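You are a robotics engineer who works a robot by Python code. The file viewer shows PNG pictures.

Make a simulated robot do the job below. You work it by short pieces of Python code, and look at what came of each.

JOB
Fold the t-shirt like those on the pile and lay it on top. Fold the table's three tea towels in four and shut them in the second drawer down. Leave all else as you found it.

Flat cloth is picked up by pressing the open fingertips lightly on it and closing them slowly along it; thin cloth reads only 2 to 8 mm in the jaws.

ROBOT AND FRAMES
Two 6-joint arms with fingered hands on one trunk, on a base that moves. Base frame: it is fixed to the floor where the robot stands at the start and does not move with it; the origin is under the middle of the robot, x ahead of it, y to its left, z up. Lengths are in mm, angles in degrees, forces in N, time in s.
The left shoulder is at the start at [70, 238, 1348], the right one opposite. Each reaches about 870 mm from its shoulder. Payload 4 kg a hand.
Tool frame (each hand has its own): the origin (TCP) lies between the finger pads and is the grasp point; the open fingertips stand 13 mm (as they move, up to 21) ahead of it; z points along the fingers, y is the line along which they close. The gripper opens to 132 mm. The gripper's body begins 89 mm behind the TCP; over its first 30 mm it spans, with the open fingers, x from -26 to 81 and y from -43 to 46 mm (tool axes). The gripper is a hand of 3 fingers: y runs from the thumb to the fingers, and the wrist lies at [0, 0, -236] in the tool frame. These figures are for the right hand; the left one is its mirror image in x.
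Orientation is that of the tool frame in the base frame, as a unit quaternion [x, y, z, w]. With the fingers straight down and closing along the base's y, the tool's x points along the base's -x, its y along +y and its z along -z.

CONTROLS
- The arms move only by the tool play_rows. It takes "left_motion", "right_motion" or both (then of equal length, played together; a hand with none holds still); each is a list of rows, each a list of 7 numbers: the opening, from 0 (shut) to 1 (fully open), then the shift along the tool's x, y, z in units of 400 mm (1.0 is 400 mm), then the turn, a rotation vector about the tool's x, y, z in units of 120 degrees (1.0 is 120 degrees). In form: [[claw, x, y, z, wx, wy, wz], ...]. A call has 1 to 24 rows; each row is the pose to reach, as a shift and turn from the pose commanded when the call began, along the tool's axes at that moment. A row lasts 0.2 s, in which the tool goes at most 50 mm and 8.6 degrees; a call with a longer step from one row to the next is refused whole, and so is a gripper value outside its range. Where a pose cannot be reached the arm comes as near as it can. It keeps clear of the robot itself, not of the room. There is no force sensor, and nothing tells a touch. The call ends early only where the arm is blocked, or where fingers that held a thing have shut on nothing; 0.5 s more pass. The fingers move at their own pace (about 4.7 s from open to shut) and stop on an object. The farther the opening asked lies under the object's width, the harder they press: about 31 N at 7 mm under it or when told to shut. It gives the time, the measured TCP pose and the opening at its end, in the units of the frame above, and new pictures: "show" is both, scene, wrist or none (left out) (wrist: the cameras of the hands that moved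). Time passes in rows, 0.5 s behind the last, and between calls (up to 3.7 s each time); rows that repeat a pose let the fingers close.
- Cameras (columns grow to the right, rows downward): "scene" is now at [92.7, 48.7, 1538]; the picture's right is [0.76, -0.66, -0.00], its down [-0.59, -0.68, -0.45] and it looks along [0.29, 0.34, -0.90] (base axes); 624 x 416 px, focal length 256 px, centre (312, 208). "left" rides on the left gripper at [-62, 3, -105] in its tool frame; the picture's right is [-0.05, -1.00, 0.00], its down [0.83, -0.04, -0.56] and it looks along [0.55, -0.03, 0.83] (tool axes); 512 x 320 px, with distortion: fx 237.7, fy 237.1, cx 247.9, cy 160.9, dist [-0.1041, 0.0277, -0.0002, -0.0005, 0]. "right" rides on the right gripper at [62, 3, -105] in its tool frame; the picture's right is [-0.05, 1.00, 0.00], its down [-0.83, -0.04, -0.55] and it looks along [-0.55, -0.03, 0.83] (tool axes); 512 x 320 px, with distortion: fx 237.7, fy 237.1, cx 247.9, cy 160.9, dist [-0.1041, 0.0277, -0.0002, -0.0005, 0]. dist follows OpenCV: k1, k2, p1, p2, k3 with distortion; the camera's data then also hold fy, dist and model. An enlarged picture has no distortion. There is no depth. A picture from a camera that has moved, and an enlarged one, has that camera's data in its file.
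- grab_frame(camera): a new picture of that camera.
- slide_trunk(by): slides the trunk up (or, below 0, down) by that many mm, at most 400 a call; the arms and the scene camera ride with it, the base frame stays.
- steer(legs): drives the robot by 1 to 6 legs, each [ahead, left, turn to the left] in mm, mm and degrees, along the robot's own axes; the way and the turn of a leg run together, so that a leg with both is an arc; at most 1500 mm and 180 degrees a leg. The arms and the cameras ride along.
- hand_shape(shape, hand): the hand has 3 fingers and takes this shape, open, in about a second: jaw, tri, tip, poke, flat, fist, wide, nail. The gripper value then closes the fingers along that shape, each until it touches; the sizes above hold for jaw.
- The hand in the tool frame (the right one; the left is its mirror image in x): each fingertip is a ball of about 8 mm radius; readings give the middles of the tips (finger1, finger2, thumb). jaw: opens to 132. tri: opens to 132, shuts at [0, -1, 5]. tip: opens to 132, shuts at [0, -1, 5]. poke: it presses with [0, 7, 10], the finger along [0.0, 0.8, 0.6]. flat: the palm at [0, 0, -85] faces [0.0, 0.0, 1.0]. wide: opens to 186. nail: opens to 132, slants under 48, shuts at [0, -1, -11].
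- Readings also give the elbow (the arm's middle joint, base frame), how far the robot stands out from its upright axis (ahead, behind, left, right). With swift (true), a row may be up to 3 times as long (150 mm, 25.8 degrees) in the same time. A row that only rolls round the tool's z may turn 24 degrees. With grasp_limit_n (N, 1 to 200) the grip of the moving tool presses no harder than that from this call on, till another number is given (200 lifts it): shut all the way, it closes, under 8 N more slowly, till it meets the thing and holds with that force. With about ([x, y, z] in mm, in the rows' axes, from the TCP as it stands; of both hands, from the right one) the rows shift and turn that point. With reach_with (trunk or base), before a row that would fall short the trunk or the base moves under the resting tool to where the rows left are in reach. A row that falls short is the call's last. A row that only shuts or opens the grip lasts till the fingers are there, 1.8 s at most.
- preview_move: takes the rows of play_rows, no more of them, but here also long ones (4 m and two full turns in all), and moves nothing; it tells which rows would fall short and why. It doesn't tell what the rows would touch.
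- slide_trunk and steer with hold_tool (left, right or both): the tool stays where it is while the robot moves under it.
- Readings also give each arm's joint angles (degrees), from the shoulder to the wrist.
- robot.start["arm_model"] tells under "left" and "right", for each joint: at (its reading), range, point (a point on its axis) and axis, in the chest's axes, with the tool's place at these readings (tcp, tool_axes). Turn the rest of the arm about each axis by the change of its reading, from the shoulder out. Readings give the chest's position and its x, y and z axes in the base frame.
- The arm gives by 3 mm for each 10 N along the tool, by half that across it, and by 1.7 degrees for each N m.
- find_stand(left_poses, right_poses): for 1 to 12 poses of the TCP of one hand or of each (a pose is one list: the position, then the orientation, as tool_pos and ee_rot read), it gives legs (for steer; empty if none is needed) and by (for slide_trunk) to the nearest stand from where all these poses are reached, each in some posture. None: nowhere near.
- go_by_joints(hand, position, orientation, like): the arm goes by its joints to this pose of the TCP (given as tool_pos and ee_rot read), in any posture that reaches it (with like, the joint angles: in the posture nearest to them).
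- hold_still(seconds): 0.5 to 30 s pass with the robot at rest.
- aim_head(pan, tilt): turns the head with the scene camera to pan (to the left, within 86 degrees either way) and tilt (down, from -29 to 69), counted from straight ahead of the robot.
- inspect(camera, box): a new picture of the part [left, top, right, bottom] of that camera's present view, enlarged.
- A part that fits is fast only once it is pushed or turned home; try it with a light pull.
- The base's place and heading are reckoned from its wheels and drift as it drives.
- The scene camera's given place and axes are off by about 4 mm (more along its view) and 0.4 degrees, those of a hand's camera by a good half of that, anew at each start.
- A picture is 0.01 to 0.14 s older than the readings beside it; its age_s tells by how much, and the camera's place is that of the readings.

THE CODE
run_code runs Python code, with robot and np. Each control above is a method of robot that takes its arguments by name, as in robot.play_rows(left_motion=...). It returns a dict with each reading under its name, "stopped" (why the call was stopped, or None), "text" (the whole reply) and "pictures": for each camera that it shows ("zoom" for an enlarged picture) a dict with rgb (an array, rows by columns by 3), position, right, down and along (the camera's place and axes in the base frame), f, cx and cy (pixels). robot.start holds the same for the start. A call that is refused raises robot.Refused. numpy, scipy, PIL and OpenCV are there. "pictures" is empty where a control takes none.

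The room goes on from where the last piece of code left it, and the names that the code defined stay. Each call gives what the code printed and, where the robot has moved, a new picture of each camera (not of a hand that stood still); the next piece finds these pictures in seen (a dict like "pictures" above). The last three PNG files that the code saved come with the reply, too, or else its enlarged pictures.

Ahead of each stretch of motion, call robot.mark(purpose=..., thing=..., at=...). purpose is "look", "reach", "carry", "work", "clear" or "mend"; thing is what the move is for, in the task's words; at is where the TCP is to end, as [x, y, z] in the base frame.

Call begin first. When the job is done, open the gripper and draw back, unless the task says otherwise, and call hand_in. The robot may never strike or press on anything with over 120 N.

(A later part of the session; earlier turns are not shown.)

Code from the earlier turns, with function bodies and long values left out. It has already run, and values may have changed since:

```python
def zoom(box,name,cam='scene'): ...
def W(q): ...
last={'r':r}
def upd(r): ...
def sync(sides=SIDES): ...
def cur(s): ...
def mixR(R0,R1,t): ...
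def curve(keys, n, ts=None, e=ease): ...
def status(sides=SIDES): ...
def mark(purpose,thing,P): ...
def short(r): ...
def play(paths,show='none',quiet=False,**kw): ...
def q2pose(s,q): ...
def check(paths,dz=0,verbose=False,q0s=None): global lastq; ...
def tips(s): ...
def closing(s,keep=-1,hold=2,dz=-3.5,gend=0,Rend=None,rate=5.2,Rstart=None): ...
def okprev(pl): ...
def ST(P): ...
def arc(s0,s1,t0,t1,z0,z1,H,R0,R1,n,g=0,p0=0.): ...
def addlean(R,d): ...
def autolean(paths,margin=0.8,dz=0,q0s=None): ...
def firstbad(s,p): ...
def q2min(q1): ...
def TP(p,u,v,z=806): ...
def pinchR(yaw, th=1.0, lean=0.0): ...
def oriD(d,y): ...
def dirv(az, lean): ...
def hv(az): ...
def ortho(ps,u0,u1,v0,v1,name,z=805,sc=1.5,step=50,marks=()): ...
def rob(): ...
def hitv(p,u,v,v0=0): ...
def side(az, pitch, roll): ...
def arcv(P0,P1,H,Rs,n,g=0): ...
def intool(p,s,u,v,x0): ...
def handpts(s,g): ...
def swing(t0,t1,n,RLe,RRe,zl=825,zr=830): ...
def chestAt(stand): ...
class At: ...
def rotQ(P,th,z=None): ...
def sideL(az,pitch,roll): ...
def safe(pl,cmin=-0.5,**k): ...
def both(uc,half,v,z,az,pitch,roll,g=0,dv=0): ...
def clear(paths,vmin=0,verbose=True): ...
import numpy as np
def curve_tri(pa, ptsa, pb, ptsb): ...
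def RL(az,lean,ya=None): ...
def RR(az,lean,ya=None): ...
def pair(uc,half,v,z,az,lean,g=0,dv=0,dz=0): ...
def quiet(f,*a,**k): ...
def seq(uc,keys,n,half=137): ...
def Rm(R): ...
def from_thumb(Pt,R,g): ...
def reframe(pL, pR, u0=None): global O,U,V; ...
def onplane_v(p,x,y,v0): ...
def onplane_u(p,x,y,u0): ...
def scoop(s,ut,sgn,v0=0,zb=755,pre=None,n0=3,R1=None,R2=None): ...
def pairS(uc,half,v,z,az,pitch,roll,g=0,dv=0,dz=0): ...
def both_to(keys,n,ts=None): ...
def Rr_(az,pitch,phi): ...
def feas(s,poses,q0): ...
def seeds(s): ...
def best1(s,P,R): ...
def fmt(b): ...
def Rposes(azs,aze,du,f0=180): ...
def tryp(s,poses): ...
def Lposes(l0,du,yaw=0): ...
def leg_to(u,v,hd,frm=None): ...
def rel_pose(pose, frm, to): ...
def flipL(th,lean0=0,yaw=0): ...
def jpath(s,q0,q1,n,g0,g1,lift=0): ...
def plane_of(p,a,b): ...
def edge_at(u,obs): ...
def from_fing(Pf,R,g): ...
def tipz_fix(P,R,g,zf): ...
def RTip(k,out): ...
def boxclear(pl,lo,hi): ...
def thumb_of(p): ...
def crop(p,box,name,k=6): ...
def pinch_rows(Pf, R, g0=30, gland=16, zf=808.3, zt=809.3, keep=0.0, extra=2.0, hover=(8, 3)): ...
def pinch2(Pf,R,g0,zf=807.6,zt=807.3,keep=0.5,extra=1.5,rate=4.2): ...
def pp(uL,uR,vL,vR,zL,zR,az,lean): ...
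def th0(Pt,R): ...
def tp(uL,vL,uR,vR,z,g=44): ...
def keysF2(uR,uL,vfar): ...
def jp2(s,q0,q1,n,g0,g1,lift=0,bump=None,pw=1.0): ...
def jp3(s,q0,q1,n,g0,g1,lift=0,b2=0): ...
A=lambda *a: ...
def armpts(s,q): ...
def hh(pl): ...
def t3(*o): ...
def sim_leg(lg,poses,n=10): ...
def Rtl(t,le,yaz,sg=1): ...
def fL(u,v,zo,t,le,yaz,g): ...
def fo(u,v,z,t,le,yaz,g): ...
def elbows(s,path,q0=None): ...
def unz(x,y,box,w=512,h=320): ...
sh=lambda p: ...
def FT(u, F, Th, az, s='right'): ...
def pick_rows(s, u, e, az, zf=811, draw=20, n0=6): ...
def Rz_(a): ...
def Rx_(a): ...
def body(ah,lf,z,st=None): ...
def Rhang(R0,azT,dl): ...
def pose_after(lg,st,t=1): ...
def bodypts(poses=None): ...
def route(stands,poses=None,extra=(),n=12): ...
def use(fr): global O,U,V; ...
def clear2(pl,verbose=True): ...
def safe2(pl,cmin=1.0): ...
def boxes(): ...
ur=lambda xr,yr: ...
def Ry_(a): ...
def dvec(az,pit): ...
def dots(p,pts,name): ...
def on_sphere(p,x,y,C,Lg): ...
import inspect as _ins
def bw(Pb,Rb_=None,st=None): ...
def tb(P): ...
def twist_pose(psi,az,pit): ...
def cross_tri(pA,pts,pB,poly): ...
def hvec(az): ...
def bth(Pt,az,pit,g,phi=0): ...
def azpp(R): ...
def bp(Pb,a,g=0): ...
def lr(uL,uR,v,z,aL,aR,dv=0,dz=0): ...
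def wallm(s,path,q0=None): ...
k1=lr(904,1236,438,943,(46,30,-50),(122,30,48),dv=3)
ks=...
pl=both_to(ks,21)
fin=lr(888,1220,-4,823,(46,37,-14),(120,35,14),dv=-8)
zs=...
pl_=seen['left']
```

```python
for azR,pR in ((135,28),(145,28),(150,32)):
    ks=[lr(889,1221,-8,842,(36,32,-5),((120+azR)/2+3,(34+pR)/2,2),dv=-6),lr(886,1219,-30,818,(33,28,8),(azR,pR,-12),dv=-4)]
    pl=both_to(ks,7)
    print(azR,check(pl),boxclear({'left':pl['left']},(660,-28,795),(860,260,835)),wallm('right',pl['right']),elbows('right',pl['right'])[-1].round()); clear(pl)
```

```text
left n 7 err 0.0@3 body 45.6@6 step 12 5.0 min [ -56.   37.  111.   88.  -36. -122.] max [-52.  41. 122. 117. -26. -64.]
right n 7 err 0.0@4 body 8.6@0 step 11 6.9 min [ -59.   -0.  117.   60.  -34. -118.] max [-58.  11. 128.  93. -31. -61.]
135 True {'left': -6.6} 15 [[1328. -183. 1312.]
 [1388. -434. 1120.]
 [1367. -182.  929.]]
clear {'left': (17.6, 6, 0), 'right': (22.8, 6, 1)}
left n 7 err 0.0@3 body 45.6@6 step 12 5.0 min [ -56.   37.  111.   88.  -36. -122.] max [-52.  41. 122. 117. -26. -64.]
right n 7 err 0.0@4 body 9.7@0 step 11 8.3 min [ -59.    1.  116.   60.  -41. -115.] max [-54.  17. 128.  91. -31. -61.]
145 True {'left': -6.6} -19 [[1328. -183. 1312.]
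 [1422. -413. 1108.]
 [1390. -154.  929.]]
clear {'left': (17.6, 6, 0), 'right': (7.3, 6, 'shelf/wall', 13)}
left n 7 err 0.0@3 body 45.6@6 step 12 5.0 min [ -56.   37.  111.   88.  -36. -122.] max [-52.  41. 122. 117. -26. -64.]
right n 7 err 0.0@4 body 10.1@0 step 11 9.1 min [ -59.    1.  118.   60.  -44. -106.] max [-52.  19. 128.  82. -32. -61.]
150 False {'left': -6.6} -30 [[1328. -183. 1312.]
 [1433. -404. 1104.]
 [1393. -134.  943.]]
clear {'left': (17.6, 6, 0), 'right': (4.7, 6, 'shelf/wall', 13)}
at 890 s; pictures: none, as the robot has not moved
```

```python
ks=[lr(889,1221,-8,843,(40,35,-5),(130,31,2),dv=-6),lr(887,1219,-30,820,(42,33,6),(135,28,-12),dv=-4)]
pl=both_to(ks,7)
print(boxclear({'left':pl['left']},(660,-28,795),(860,260,835)),wallm('right',pl['right']))
if safe(pl) and wallm('right',pl['right'])>5:
    r=play(pl,show='wrist')
    zs=zoom((205,245,415,405),'a.png')
    ortho(zs,840,1290,-90,280,'o1.png',z=808,sc=2.2,step=20)
```

```text
{'left': -4.1} 14
left n 7 err 0.0@4 body 43.0@6 step 12 3.6 min [ -59.   34.  117.   84.  -26. -107.] max [-53.  40. 123. 105. -23. -60.]
right n 7 err 0.0@4 body 8.6@0 step 11 6.8 min [ -60.   -0.  117.   60.  -34. -118.] max [-58.  11. 128.  92. -31. -62.]
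clear {'left': (18.1, 6, 0), 'right': (24.3, 6, 1)}
left at [889.  -24.7 819.6] off [ 2.   1.3 -0.4] ang 0.2 gap 0.0 tips [[-12.7, 1.4, 4.1], [12.5, 3.0, 5.7], [0.7, -3.1, 3.7]] q [-58.7, 33.4, 0.0, 117.6, 103.2, -25.2, -105.8]
right at [1217.3  -32.2  819.5] off [-1.7  1.8 -0.5] ang 0.2 gap 0.0 tips [[11.7, 4.4, 6.0], [-11.8, 4.9, 5.3], [0.4, -3.8, 3.5]] q [-57.9, 10.6, 0.0, 116.8, 92.2, -34.3, -117.7]
t 892.0 chest z 1312.0
at 892 s; pictures: scene, right, left, a.png, o1.png
```

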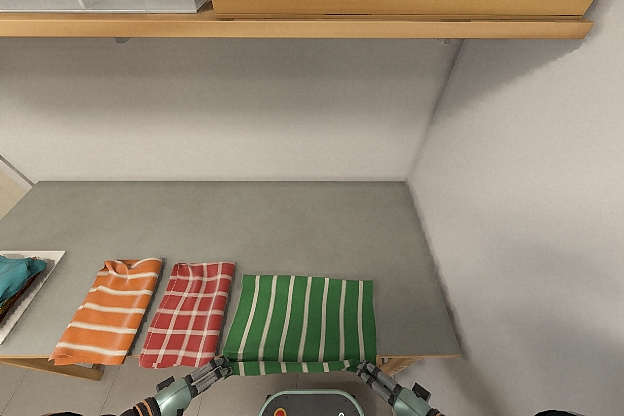

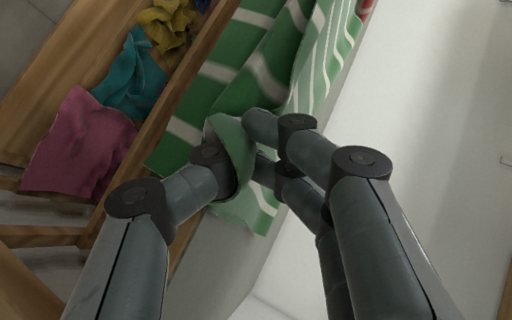

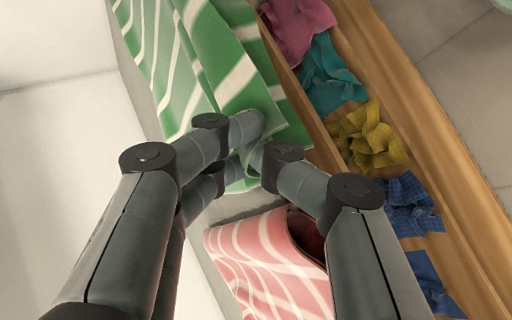

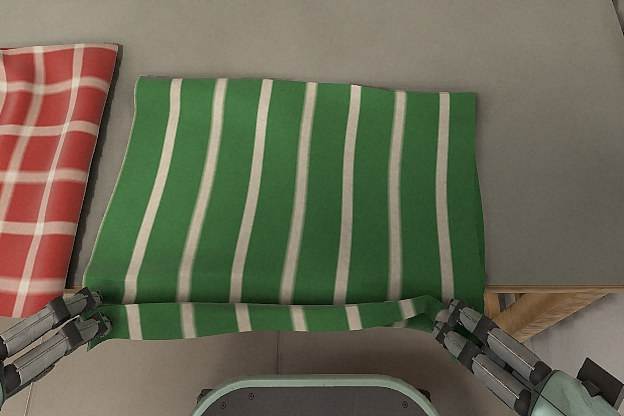

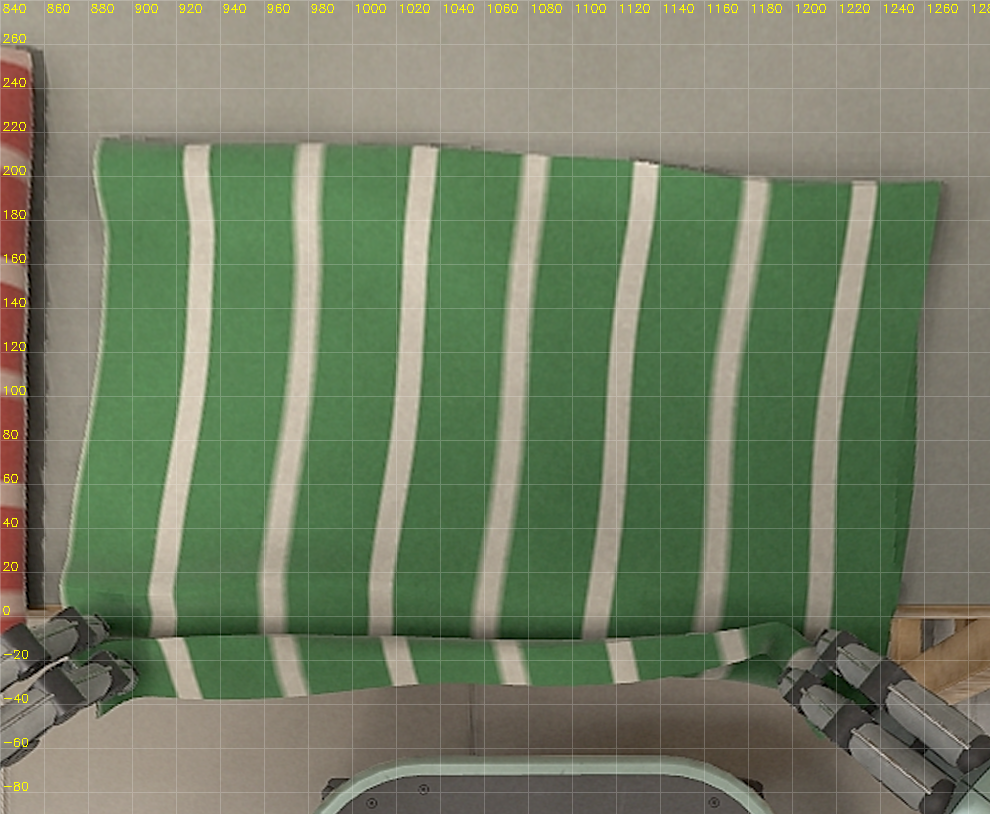

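```python
pl_=seen['left']; pr=seen['right']
print('left',onplane_u(pl_,313,147,878),onplane_v(pl_,313,147,-12))
print('right',onplane_u(pr,144,163,1243),onplane_v(pr,144,163,-12))
zl=zoom([170,30,350,210],'a.png','left'); zr=zoom([120,30,330,240],'b.png','right')
```

```text
left [878.  -13.2 771.3] [878.1 -12.  770.2]
right [1243.  -127.   845.9] [1248.9  -12.   750.7]
at 892 s; pictures: a.png, b.png
```

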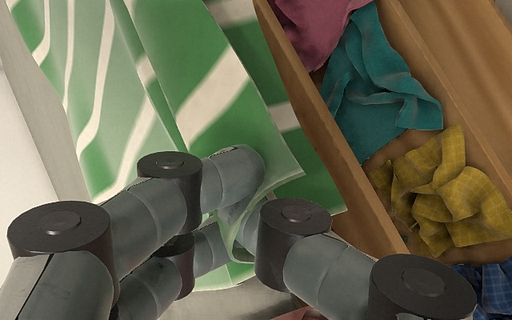

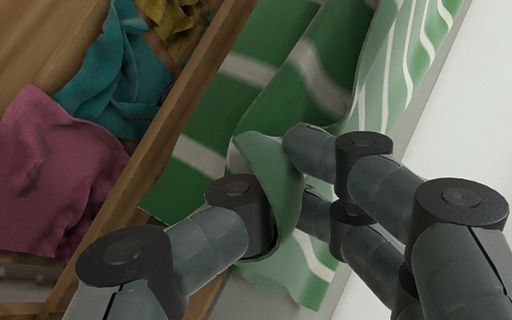

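```python
up=[lr(890,1222,35,885,(38,33,-12),(124,32,10),dv=-8),lr(896,1228,150,1015,(36,26,-32),(119,25,32),dv=-9),lr(900,1232,232,1066,(36,22,-45),(119,22,45),dv=-9),lr(900,1232,272,1040,(36,23,-45),(120,23,45),dv=-9)]
dn=[lr(899,1231,250,1003,(34,24,-40),(120,24,40),dv=-9),lr(896,1228,165,955,(32,27,-26),(120,27,26),dv=-9),lr(892,1224,85,882,(33,31,-12),(123,31,12),dv=-9),lr(890,1222,42,846,(36,34,-5),(128,32,3),dv=-9)]
pa=both_to(up,15); 
pb={'left':curve([up[-1][0]]+[k[0] for k in dn],14),'right':curve([up[-1][1]]+[k[1] for k in dn],14)}
pl={s:pa[s]+pb[s] for s in pa}
print(boxclear({'left':pl['left']},(660,-28,795),(860,260,835)),wallm('right',pl['right']))
if check(pl) and okprev(pa) and wallm('right',pl['right'])>5:
    robot.mark(purpose='mend',thing='green tea towel, first fold made even',at=[float(x) for x in W(dn[-1][1][0])])
    r=play(pl,show='wrist')
    zs=zoom((205,245,415,405),'a.png')
    ortho(zs,840,1290,-90,280,'o1.png',z=808,sc=2.2,step=20)
```

```text
{'left': -8.4} 18
left n 29 err 0.0@17 body 43.7@16 step 35 4.9 min [-58.  34. 111.  82. -58. -98.] max [  1.  74. 132. 103. -11.   4.]
right n 29 err 10.5@9 body 11.7@24 step 43 6.5 min [ -59.    3.  118.   32.  -61. -112.] max [-10.  10. 144.  90. -31.  23.]
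at 892 s; pictures: none, as the robot has not moved
```

```python
up=[lr(890,1222,40,885,(38,33,-12),(124,28,10),dv=-8),lr(896,1228,160,1000,(36,26,-32),(119,16,32),dv=-9),lr(900,1232,240,1066,(36,22,-45),(119,12,45),dv=-9),lr(900,1232,274,1040,(36,23,-45),(120,18,45),dv=-9)]
dn=[lr(899,1231,250,1003,(34,24,-40),(120,21,40),dv=-9),lr(896,1228,165,955,(34,28,-26),(120,25,26),dv=-9),lr(892,1224,85,884,(38,33,-12),(123,30,12),dv=-9),lr(890,1222,42,848,(42,36,-5),(128,32,3),dv=-9)]
pa=both_to(up,15); 
pb={'left':curve([up[-1][0]]+[k[0] for k in dn],14),'right':curve([up[-1][1]]+[k[1] for k in dn],14)}
pl={s:pa[s]+pb[s] for s in pa}
print(boxclear({'left':pl['left'][2:]},(660,-28,795),(860,260,835)),wallm('right',pl['right']))
if check(pl) and okprev(pa) and wallm('right',pl['right'])>5:
    robot.mark(purpose='mend',thing='green tea towel, first fold made even',at=[float(x) for x in W(dn[-1][1][0])])
    r=play(pl,show='wrist')
    zs=zoom((205,245,415,405),'a.png')
    ortho(zs,840,1290,-90,280,'o1.png',z=808,sc=2.2,step=20)
```

```text
{'left': -4.2} 17
left n 29 err 0.0@17 body 43.5@15 step 35 4.7 min [-58.  34. 111.  75. -58. -98.] max [  1.  60. 129. 101. -22.   3.]
right n 29 err 0.0@5 body 12.2@24 step 42 6.4 min [ -59.    3.  118.   39.  -51. -113.] max [-13.  10. 140.  91. -30.  17.]
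left at [892.   52.3 848.3] off [2.  1.3 0.3] ang 0.3 gap 0.0 tips [[-12.4, 1.7, 3.7], [11.7, 3.4, 5.6], [0.7, -3.1, 3.7]] q [-47.4, 36.1, 0.0, 122.8, 74.8, -30.5, -58.3]
right at [1220.4   35.1  847.8] off [-1.6  2.1 -0.2] ang 0.5 gap 0.0 tips [[12.0, 5.5, 6.9], [-11.7, 3.7, 6.3], [0.4, -3.8, 3.5]] q [-52.2, 5.9, 0.0, 125.5, 61.5, -34.7, -69.0]
t 899.1 chest z 1312.0
at 899 s; pictures: scene, right, left, a.png, o1.png
```

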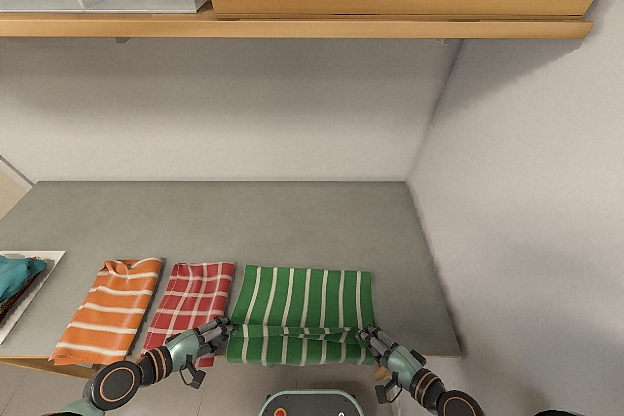

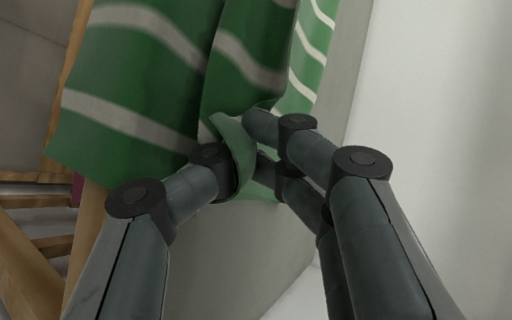

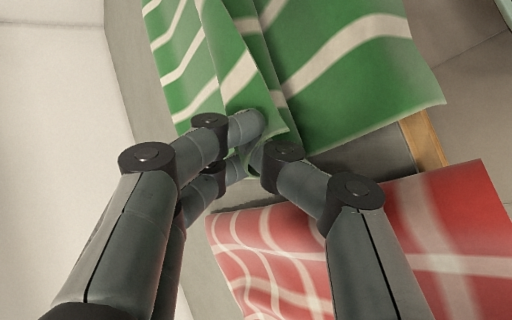

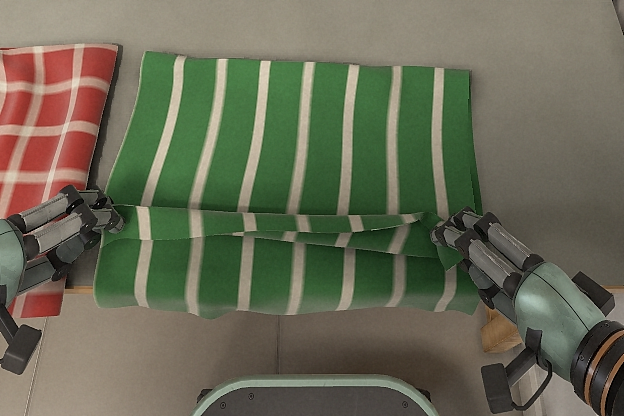

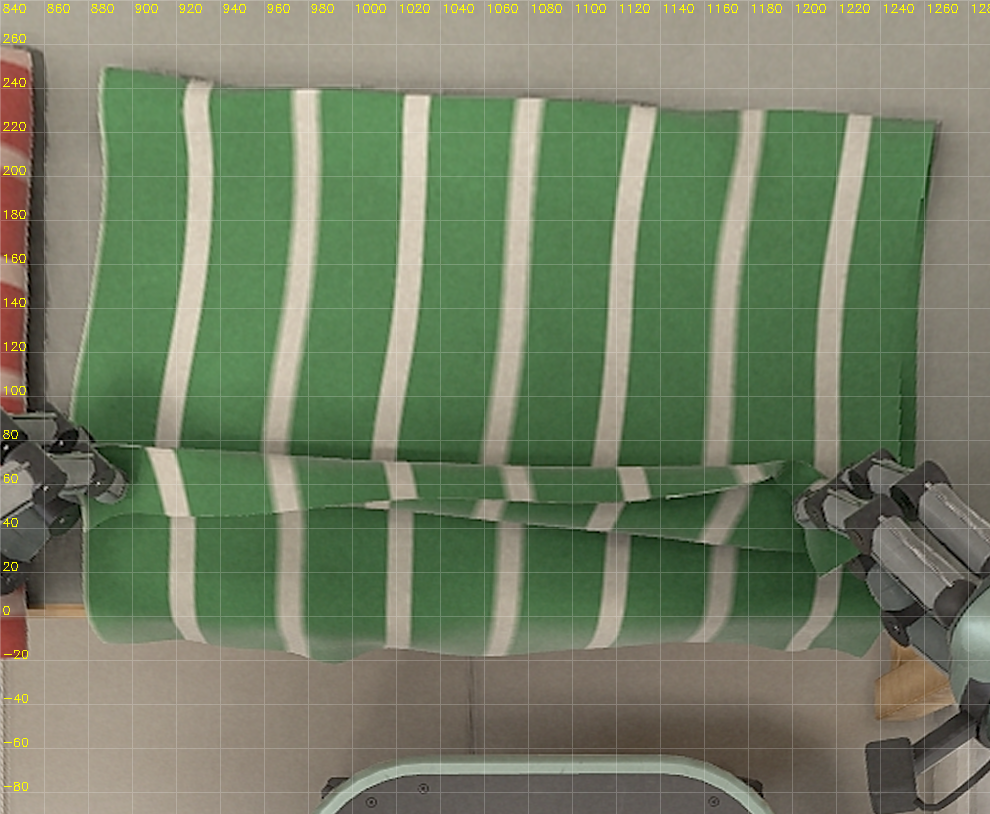

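```python
k=((A(888,26,838),Rr_(40,35,4),0),(A(1220,-4,838),Rr_(135,28,-14),0))
pl=both_to([k],5)
print(boxclear({'left':pl['left']},(660,-28,795),(860,260,835)),wallm('right',pl['right']))
if safe(pl) and wallm('right',pl['right'])>5:
    r=play(pl,show='wrist')
    zs=zoom((205,245,415,405),'a.png')
    ortho(zs,840,1290,-90,280,'o1.png',z=808,sc=2.2,step=20)
```

```text
{'left': -11.0} 7
left n 5 err 0.0@0 body 45.8@0 step 7 2.6 min [-51.  37. 121.  77. -29. -80.] max [-48.  37. 122.  86. -28. -62.]
right n 5 err 0.0@2 body 16.2@0 step 10 5.4 min [ -55.    7.  121.   65.  -34. -108.] max [-53.  12. 125.  84. -33. -76.]
clear {'left': (18.8, 4, 2), 'right': (19.0, 4, 2)}
left at [889.4  27.5 837.7] off [ 1.4  1.5 -0.3] ang 0.3 gap 0.0 tips [[-11.4, 1.5, 5.1], [11.7, 3.4, 5.6], [0.3, -2.3, 3.7]] q [-50.9, 37.1, 0.0, 120.8, 84.8, -28.6, -79.1]
right at [1218.6   -1.8  837.3] off [-1.4  2.2 -0.7] ang 0.2 gap 0.0 tips [[11.6, 6.0, 5.5], [-11.7, 3.7, 6.3], [0.4, -3.8, 3.5]] q [-55.0, 12.1, 0.0, 120.6, 83.8, -34.3, -107.6]
t 900.7 chest z 1311.9
at 901 s; pictures: scene, right, left, a.png, o1.png
```

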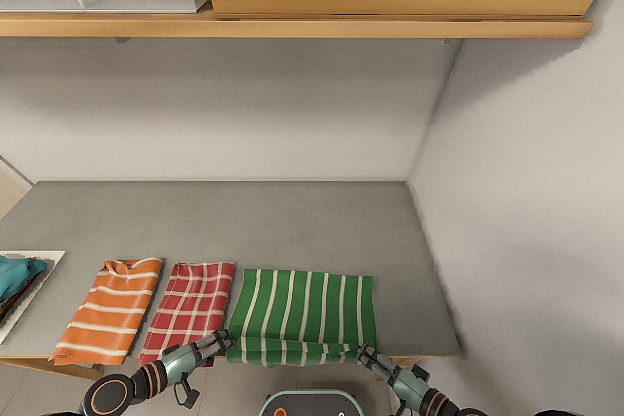

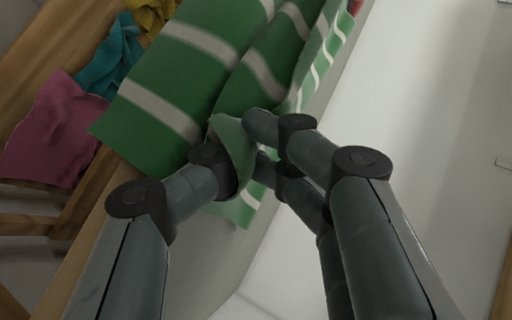

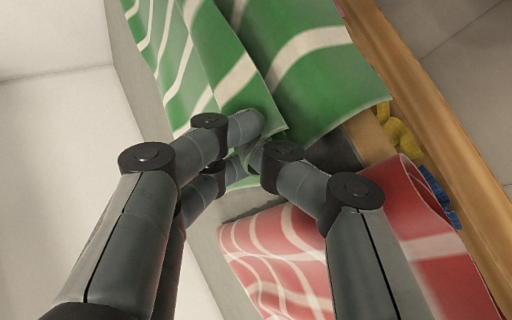

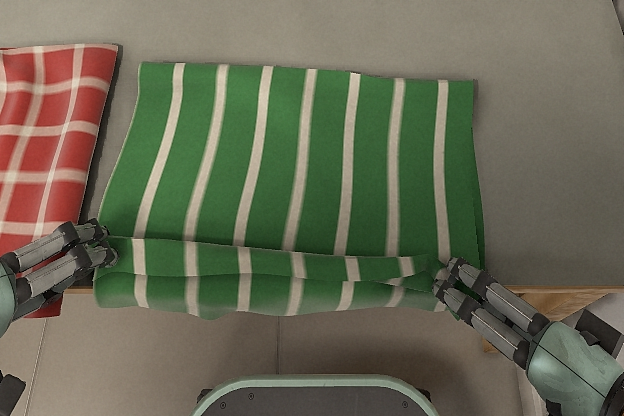

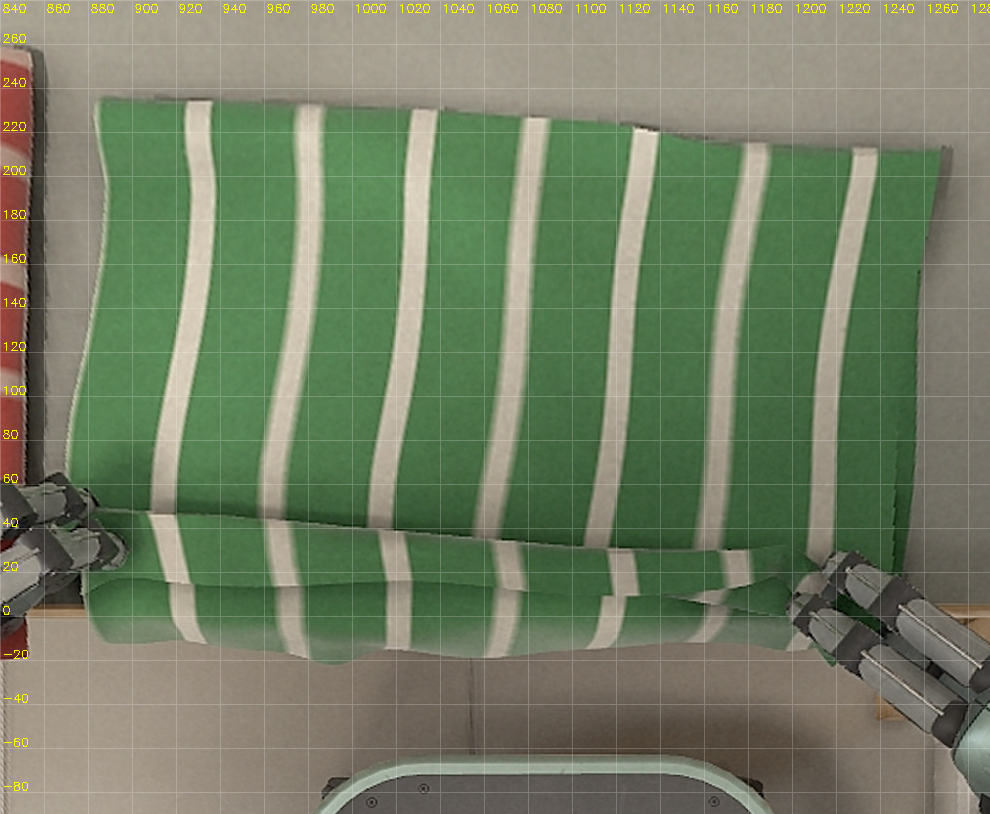

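```python
pl={}
for s,d,a0,a1 in (('left',A(-14,-44,4),(40,35,4),(48,40,-8)),('right',A(14,-40,0),(135,28,-14),(128,33,-4))):
    c=cur(s); t=thumb_of(c)
    rows=[from_thumb(t+A(0,0,0),c[1],6),from_thumb(t+A(0,-1,0),c[1],12),from_thumb(t+A(0,-3,-1),c[1],18),from_thumb(t+d*0.15+A(0,0,-2),c[1],23)]
    rows+=curve([rows[-1],from_thumb(t+d*0.65+A(0,0,-2),mixR(c[1],Rr_(*a1),0.5),32),from_thumb(t+d+A(0,0,14),Rr_(*a1),40)],5,e=lambda x:x)
    pl[s]=rows
print(boxclear({'left':pl['left']},(660,-28,795),(860,260,835)),[round(boxclear({'left':[p]},(660,-28,795),(860,260,835))['left']) for p in pl['left']],wallm('right',pl['right']))
if safe(pl) and wallm('right',pl['right'])>3:
    robot.mark(purpose='clear',thing='green tea towel',at=[float(x) for x in W(pl['right'][-1][0])])
    r=play(pl,show='wrist')
    zs=zoom((205,245,415,405),'a.png')
    ortho(zs,840,1290,-90,280,'o1.png',z=808,sc=2.2,step=20)
```

```text
{'left': -11.0} [-11, -11, -11, -11, -10, -9, -8, 1, 9] 8
left n 9 err 0.0@6 body 46.6@0 step 11 3.7 min [-65.  38. 121.  44. -28. -79.] max [-51.  48. 133.  85. -14. -19.]
right n 9 err 2.7@8 body 18.2@8 step 11 3.1 min [ -66.    9.  121.   70.  -35. -107.] max [-55.  12. 131.  83. -29. -86.]
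clear {'left': (17.0, 4, 2), 'right': (18.3, 3, 2)}
at 901 s; pictures: none, as the robot has not moved
```

```python
pl={}
for s,d,a1 in (('left',A(-12,-42,8),(42,35,-4)),('right',A(12,-38,0),(134,26,-10))):
    c=cur(s); t=thumb_of(c)
    rows=[from_thumb(t+A(0,0,0),c[1],6),from_thumb(t+A(0,-1,0),c[1],12),from_thumb(t+A(0,-3,0),c[1],18),from_thumb(t+d*0.15+A(0,0,-1),c[1],23)]
    rows+=curve([rows[-1],from_thumb(t+d*0.65+A(0,0,-1),mixR(c[1],Rr_(*a1),0.5),32),from_thumb(t+d+A(0,0,8),Rr_(*a1),40)],5,e=lambda x:x)
    pl[s]=rows
print([round(boxclear({'left':[p]},(660,-28,795),(860,260,835))['left']) for p in pl['left']],wallm('right',pl['right']))
if safe(pl) and wallm('right',pl['right'])>2:
    robot.mark(purpose='clear',thing='green tea towel',at=[float(x) for x in W(pl['right'][-1][0])])
    r=play(pl,show='wrist')
    zs=zoom((205,245,415,405),'a.png')
    ortho(zs,840,1290,-90,280,'o1.png',z=808,sc=2.2,step=20)
```

```text
[-11, -11, -11, -11, -10, -8, -5, -1, 7] -10
left n 9 err 0.0@7 body 46.6@0 step 9 1.9 min [-64.  38. 121.  84. -28. -79.] max [-51.  50. 128.  94. -12. -74.]
right n 9 err 0.0@8 body 20.4@2 step 8 1.0 min [ -64.   11.  121.   82.  -35. -115.] max [ -55.   15.  125.   96.  -30. -107.]
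clear {'left': (18.8, 2, 2), 'right': (19.0, 0, 2)}
at 901 s; pictures: scene
```

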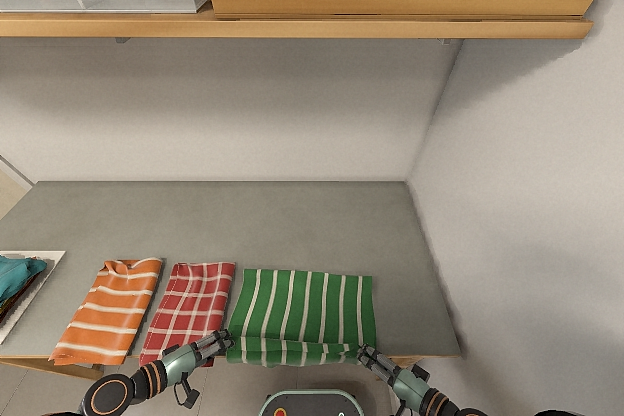

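```python
pl={}
for s,d,a1 in (('left',A(-12,-42,8),(42,35,-4)),('right',A(12,-32,0),(128,24,-10))):
    c=cur(s); t=thumb_of(c)
    rows=[from_thumb(t+A(0,0,0),c[1],6),from_thumb(t+A(0,-1,0),c[1],12),from_thumb(t+A(0,-3,0),c[1],18),from_thumb(t+d*0.15+A(0,0,-1),mixR(c[1],Rr_(*a1),0.15),23)]
    rows+=curve([rows[-1],from_thumb(t+d*0.65+A(0,0,-1),mixR(c[1],Rr_(*a1),0.65),32),from_thumb(t+d+A(0,0,8),Rr_(*a1),40)],5,e=lambda x:x)
    pl[s]=rows
print(wallm('right',pl['right']))
if safe(pl) and wallm('right',pl['right'])>2:
    robot.mark(purpose='clear',thing='green tea towel',at=[float(x) for x in W(pl['right'][-1][0])])
    r=play(pl,show='wrist')
    zs=zoom((205,245,415,405),'a.png')
    ortho(zs,840,1290,-90,280,'o1.png',z=808,sc=2.2,step=20)
```

```text
8
left n 9 err 0.0@7 body 46.6@0 step 10 1.6 min [-64.  38. 121.  84. -28. -79.] max [-51.  50. 128.  94. -12. -74.]
right n 9 err 0.0@8 body 19.0@8 step 9 1.7 min [ -65.   10.  121.   82.  -35. -122.] max [ -55.   12.  123.  102.  -29. -107.]
clear {'left': (18.8, 2, 2), 'right': (18.9, 3, 2)}
left at [883.3  -4.1 869.8] off [ 0.6  2.2 -0.5] ang 0.1 gap 38.8 tips [[-11.4, 28.1, 6.0], [12.3, 27.7, 4.7], [-0.5, -29.4, 5.2]] q [-63.2, 49.7, 0.0, 128.5, 91.9, -12.5, -72.0]
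right at [1225.2  -28.8  863.1] off [ 0.1  2.9 -1. ] ang 0.4 gap 38.8 tips [[11.8, 28.4, 5.1], [-11.7, 28.2, 5.2], [-0.1, -29.0, 4.5]] q [-64.1, 10.4, 0.0, 123.7, 100.3, -28.5, -119.7]
t 903.6 chest z 1311.9
at 904 s; pictures: scene, right, left, a.png, o1.png
```

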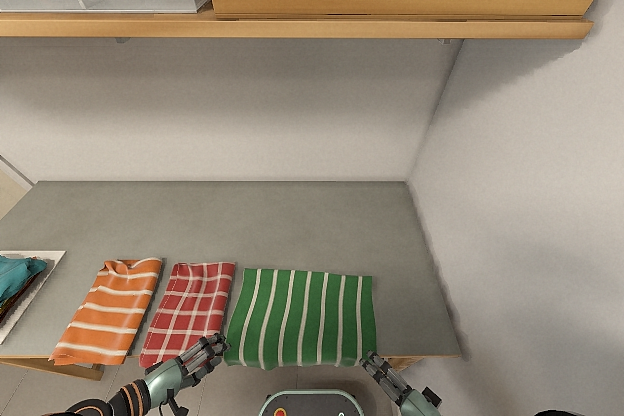

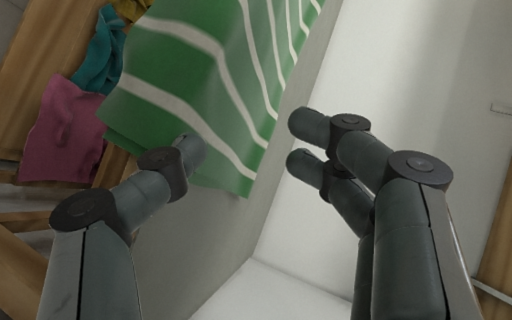

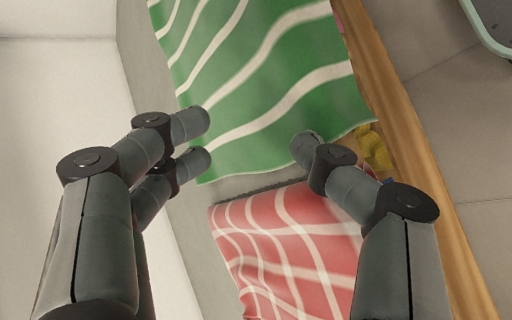

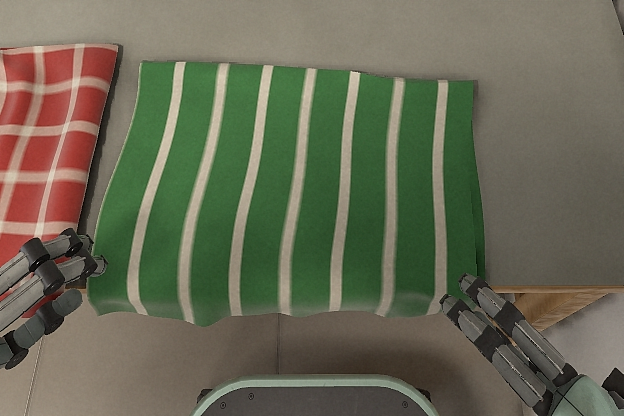

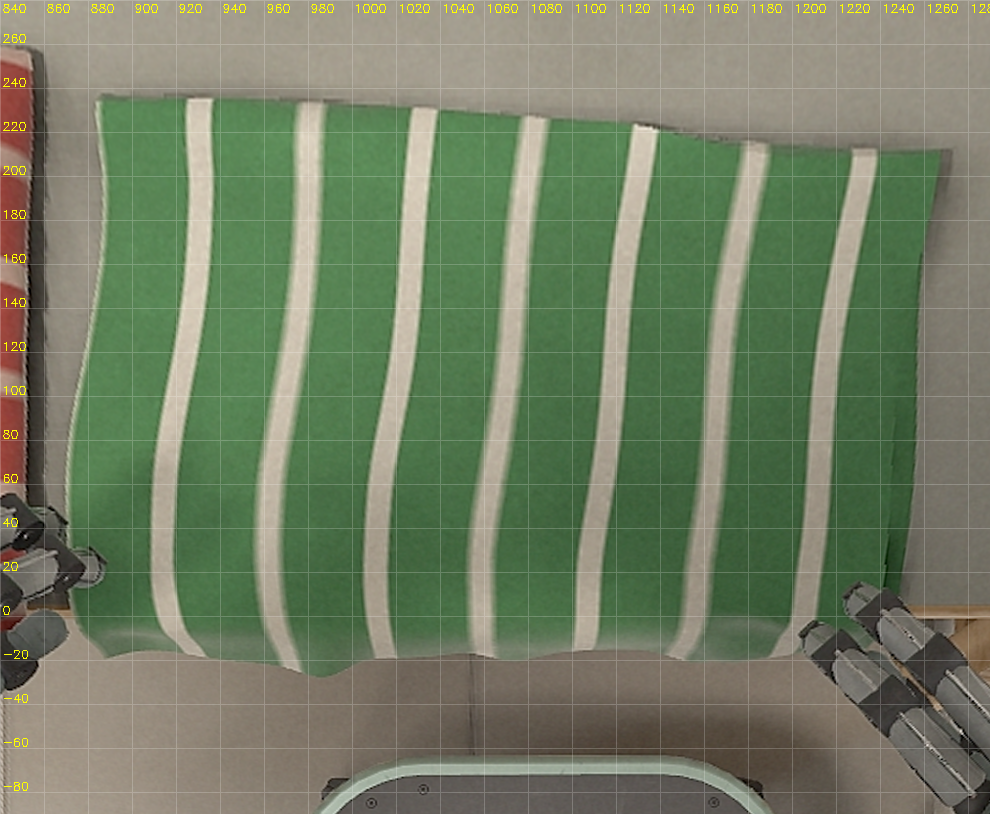

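```python
cL=cur('left');cR=cur('right')
L=curve([cL,(cL[0]+A(10,80,30),Rr_(50,38,-20),42)],4)
S2=(826,-203,-57)
lg=route([S2],{'left':L},n=24)
sm=sim_leg(lg[0],[L[-1],cR],20)
pp_={'left':[a for a,b in sm],'right':[b for a,b in sm]}
bc=boxclear(pp_,(440,-30,750),(1266,270,835)); print(bc,[round(boxclear({'right':[p]},(870,-25,745),(1255,240,815))['right']) for p in pp_['right'][:8]],lg)
print(safe({'left':L}))
```

```text
{'wall': 39, 'counter': 519, 'table': 7, 'shelf': 46}
{'left': 33.0, 'right': 8.4} [22, 31, 41, 51, 61, 71, 81, 91] [[-88.27186607249638, 265.0061603063329, -57.09796709446161]]
left n 4 err 0.0@3 body 50.5@3 step 26 6.5 min [-61.  41. 130.  46. -29. -52.] max [-49.  50. 135.  77. -13.  -4.]
clear {'left': (41.0, 0, 2)}
True
at 904 s; pictures: scene
```

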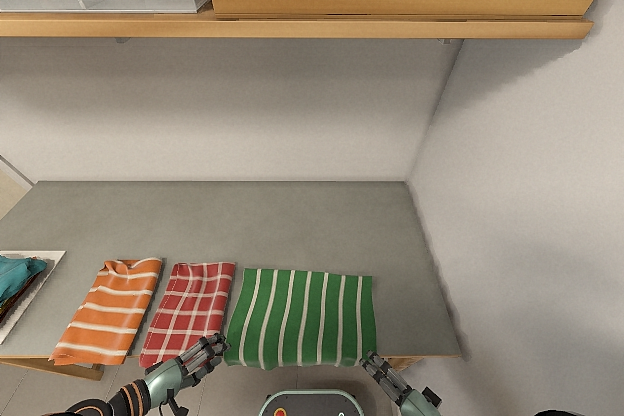

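```python
mark('reach','green tea towel, right edge',(1228,-15,805))
r=play({'left':L},quiet=True)
if not r['bad']:
    r=upd(robot.steer(legs=lg)); sync(); print(r['stopped'],rob()); status()
    ps=seen['scene']; zs=zoom((255,180,385,290),'a.png')
```

```text
None (np.float64(817.269798681083), np.float64(-206.723468635429), np.float64(-54.8020329055384))
left at [970.3 143.3 900.1] off [0. 0. 0.] ang 0.0 gap 39.2 tips [[-12.8, 28.9, 6.3], [12.3, 27.7, 4.7], [0.2, -31.0, 5.1]] q [-48.2, 41.1, 0.0, 134.5, 46.1, -29.8, -4.8]
right at [1078.1 -188.3  862.1] off [0. 0. 0.] ang 0.0 gap 38.8 tips [[11.8, 28.4, 5.1], [-11.7, 28.2, 5.2], [-0.1, -29.0, 4.5]] q [-64.0, 10.3, 0.0, 123.2, 101.6, -28.6, -121.1]
t 908.5 chest z 1311.9
at 908 s; pictures: scene, right, left, a.png
```

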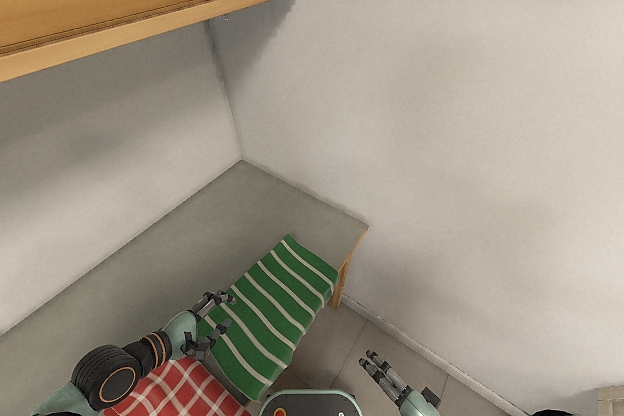

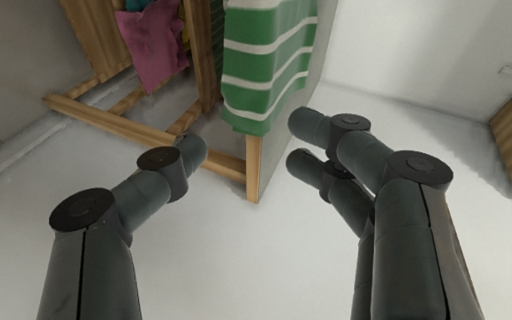

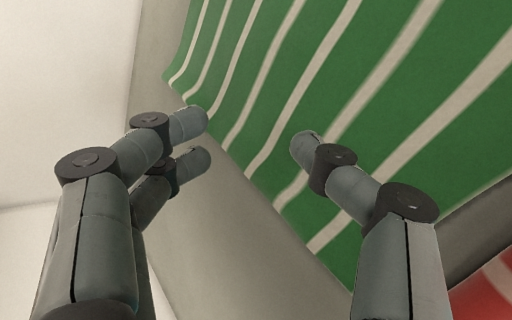

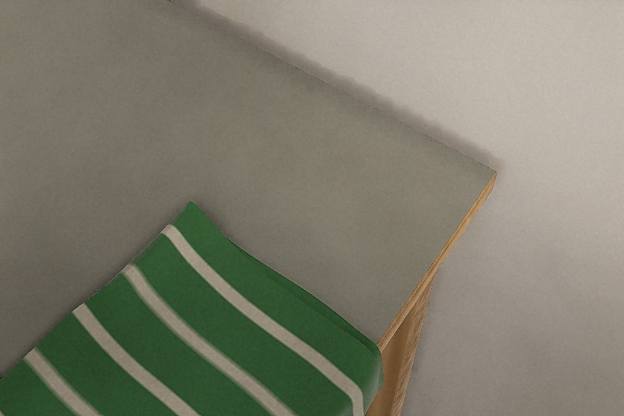

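```python
pl_=seen['left'];pr_=seen['right']
print('table corner',TP(zs,495,172,802),'edge',TP(zs,378,345,802),'far corner',TP(zs,191,202,815),TP(pl_,162,78,815),'side',TP(zs,230,239,804),TP(zs,300,282,804),TP(zs,376,346,804))
print(t3((zs,191,202),(pl_,162,78)))
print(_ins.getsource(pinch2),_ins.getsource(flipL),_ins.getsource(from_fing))
RgR=Rr_(92,20,180); RgL=flipL(0,6)
pR_pre=(A(1224,-66,792),RgR,48); pL_pre=(A(1236,195,866),RgL,47)
qRc=np.array(last['r']['right_joint angles']);qLc=np.array(last['r']['left_joint angles'])
qR0=feas('right',[pR_pre],[-21,16,0,97,91,-52,87]);print(qR0[0]);qR0=qR0[1][0]; b=best1('left',*pL_pre[:2]);print(b[0],b[1].round(),qR0.round());qL0=b[1]
n=19
pl={'left':jp3('left',qLc,qL0,n,42,47,lift=50,b2=2),'right':jp3('right',qRc,qR0,n,40,48,lift=15)}
print(safe(pl),boxclear(pl,(440,-25,745),(1268,270,825)),hh(pl),wallm('right',pl['right']))
```

```text
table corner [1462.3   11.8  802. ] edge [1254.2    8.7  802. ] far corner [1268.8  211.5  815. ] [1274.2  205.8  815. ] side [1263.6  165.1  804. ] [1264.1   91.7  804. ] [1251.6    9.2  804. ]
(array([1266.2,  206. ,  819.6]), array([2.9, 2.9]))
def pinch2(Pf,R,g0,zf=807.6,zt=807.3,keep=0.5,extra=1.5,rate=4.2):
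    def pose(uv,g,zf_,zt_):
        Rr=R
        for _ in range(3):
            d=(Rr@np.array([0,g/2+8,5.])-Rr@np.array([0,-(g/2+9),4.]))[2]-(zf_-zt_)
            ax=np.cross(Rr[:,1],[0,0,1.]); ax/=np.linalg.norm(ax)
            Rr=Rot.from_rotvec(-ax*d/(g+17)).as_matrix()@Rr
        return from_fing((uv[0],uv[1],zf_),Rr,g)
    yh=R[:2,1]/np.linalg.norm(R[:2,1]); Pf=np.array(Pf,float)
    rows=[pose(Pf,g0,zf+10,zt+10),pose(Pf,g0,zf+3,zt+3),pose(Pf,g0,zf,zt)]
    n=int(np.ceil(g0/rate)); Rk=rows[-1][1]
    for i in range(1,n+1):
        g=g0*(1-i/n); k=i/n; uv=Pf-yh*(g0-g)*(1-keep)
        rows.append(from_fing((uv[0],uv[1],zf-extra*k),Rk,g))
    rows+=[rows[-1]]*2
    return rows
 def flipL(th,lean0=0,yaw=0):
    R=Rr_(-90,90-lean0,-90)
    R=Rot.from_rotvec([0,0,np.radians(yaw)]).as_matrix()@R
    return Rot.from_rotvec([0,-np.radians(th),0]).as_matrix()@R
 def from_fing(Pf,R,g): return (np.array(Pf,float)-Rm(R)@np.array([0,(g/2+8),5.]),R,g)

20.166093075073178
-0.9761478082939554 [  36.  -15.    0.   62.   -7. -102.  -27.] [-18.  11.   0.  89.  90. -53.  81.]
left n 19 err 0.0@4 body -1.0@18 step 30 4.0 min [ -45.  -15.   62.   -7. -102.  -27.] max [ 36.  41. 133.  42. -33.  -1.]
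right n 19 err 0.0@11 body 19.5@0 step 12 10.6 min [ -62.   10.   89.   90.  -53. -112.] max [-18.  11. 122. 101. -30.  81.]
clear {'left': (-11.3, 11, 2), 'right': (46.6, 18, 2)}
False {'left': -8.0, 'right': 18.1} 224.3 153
at 908 s; pictures: none, as the robot has not moved
```

```python
for le in (4,6,8,10):
    o=[]
    for pf in ((1257,196),(1258,200),(1262,198)):
        pin=pinch2(pf,flipL(0,le),47,zf=807.8,zt=807.8,keep=0.18,extra=1.2,rate=4.2)
        ws=[round(feas('left',[p],qL0)[0],1) for p in (pin[0],pin[2],pin[-1])]
        o.append(ws)
    print(le,o)
print(feas('left',[(A(1236,215,866),flipL(0,8),47)],qL0)[0], [np.round(thumb_of(p)) for p in (pin[2],pin[-1])],pin[2][0],pin[-1][0])
```

```text
4 [[np.float64(-1.7), np.float64(-1.4), np.float64(-2.0)], [np.float64(-1.0), np.float64(-0.8), np.float64(-1.4)], [np.float64(-1.1), np.float64(-0.9), np.float64(-1.5)]]
6 [[np.float64(-0.4), np.float64(-0.1), np.float64(-0.7)], [np.float64(0.2), np.float64(0.5), np.float64(-0.1)], [np.float64(0.1), np.float64(0.4), np.float64(-0.2)]]
8 [[np.float64(0.8), np.float64(1.1), np.float64(0.5)], [np.float64(1.5), np.float64(1.7), np.float64(1.2)], [np.float64(1.3), np.float64(1.6), np.float64(1.0)]]
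10 [[np.float64(2.1), np.float64(2.3), np.float64(1.8)], [np.float64(2.7), np.float64(3.0), np.float64(2.4)], [np.float64(2.6), np.float64(2.8), np.float64(2.2)]]
3.2115996740878803 [array([1198.,  198.,  808.]), array([1206.,  198.,  807.])] [1230.4  198.9  812.2] [1215.4  198.9  811.4]
at 908 s; pictures: none, as the robot has not moved
```

```python
lg=route([(824,-226,-57.5)])
r=upd(robot.steer(legs=lg)); sync(); print(r['stopped'],rob())
RgL=flipL(0,4)
pin=pinch2((1277,185),RgL,47,zf=807.8,zt=807.8,keep=0.18,extra=1.2,rate=4.2)
print([round(feas('left',[p],qL0)[0],1) for p in (pin[0],pin[2],pin[-1])])
pR_pre=(A(1224,-66,792),RgR,48); pL_pre=(A(1246,190,862),RgL,47)
qRc=np.array(last['r']['right_joint angles']);qLc=np.array(last['r']['left_joint angles'])
qR0=feas('right',[pR_pre],[-21,16,0,97,91,-52,87])[1][0]; w,qs=feas('left',[pL_pre],qL0);print(w);qL0=qs[0]
n=24
pl={'left':jp3('left',qLc,qL0,n,42,47,lift=100,b2=2),'right':jp3('right',qRc,qR0,n,40,48,lift=15)}
print(safe(pl),boxclear(pl,(440,-25,745),(1268,270,825)),hh(pl),wallm('right',pl['right']),[round(p[0][2]) for p in pl['left'][::3]])
```

```text
{'wall': 326, 'counter': 527, 'table': 33, 'shelf': 49}
None (np.float64(825.1162414943517), np.float64(-226.84219958889875), np.float64(-57.40203290553836))
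[np.float64(2.2), np.float64(2.4), np.float64(1.9)]
2.357418128558022
left n 24 err 0.0@5 body 2.4@23 step 20 3.0 min [ -46.  -12.   64.   -6. -101.  -27.] max [ 35.  45. 134.  42. -31.   7.]
right n 24 err 0.0@1 body 14.4@23 step 11 8.4 min [ -62.    5.   87.   82.  -56. -114.] max [-15.  10. 122. 101. -29.  82.]
clear {'left': (31.7, 18, 2), 'right': (46.6, 23, 2)}
right hand would fall short: row 24 (row 24: joint 6 at its end (1 is at the shoulder); short by 3.0 mm and 119.0 degrees; another posture of the arm reaches the last pose; with reach_with the robot looks for a place from which the rows are in reach)
left fingertips at the last pose, as now bent (base frame): [[-1095.0, 217.0, 857.0], [-1119.0, 212.0, 856.0], [-1098.0, 157.0, 857.0]]
right fingertips at the last pose, as now bent (base frame): [[-844.0, 216.0, 764.0], [-839.0, 192.0, 764.0], [-860.0, 201.0, 818.0]]
False {'left': 8.7, 'right': 18.1} 214.4 153 [898, 895, 892, 885, 873, 859, 851, 854]
at 910 s; pictures: scene, right, left
```

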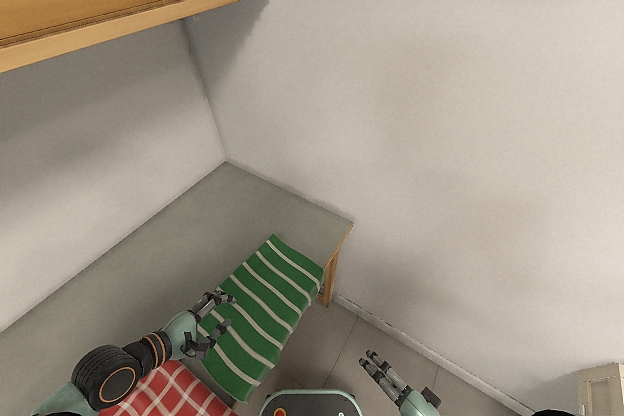

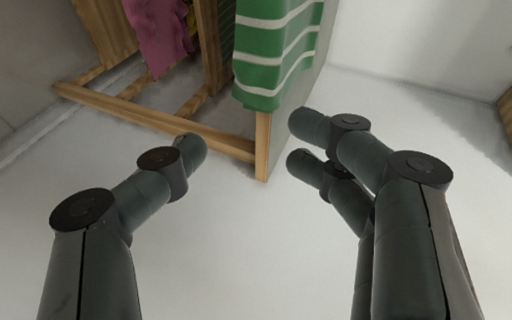

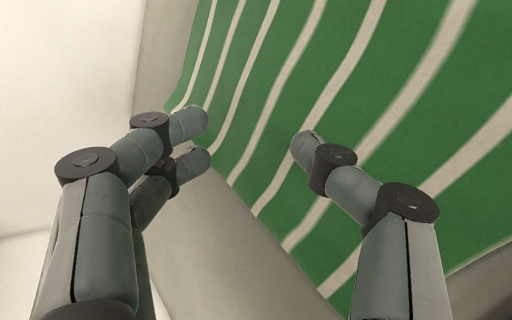

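```python
n=26
pl={'left':jp3('left',qLc,qL0,n,42,47,lift=110,b2=2),'right':jp3('right',qRc,qR0,n,40,48,lift=15)}
bc=boxclear(pl,(440,-25,745),(1268,270,825)); print(bc)
if check(pl) and okprev({s:p[:13] for s,p in pl.items()}) and min(bc.values())>5:
    r=play(pl,show='wrist')
    zl=zoom((140,60,370,220),'a.png','left')
    zr=zoom((150,20,400,220),'b.png','right')
    zs=zoom((250,205,350,300),'c.png')
```

```text
{'left': 14.0, 'right': 18.1}
left n 26 err 0.0@6 body 2.4@25 step 19 2.8 min [ -46.  -12.   64.   -6. -101.  -27.] max [ 35.  46. 134.  42. -31.   9.]
right n 26 err 0.0@3 body 14.4@25 step 10 7.8 min [ -63.    5.   87.   82.  -56. -114.] max [-15.  10. 122. 101. -29.  82.]
left at [1246.8  191.1  861.1] off [ 0.8  1.1 -0.9] ang 0.3 gap 44.4 tips [[-12.0, 31.2, 6.3], [11.9, 31.0, 4.8], [-0.1, -31.6, 5.3]] q [34.9, -12.1, 0.0, 64.7, -6.6, -101.9, -27.1]
right at [1224.9  -66.4  790.9] off [ 0.9 -0.4 -1.1] ang 0.2 gap 46.8 tips [[11.5, 32.4, 5.4], [-11.7, 32.0, 4.7], [0.3, -32.9, 3.8]] q [-15.0, 5.5, 0.0, 87.5, 82.8, -56.2, 82.1]
t 916.9 chest z 1311.9
at 917 s; pictures: scene, right, left, a.png, b.png, c.png
```

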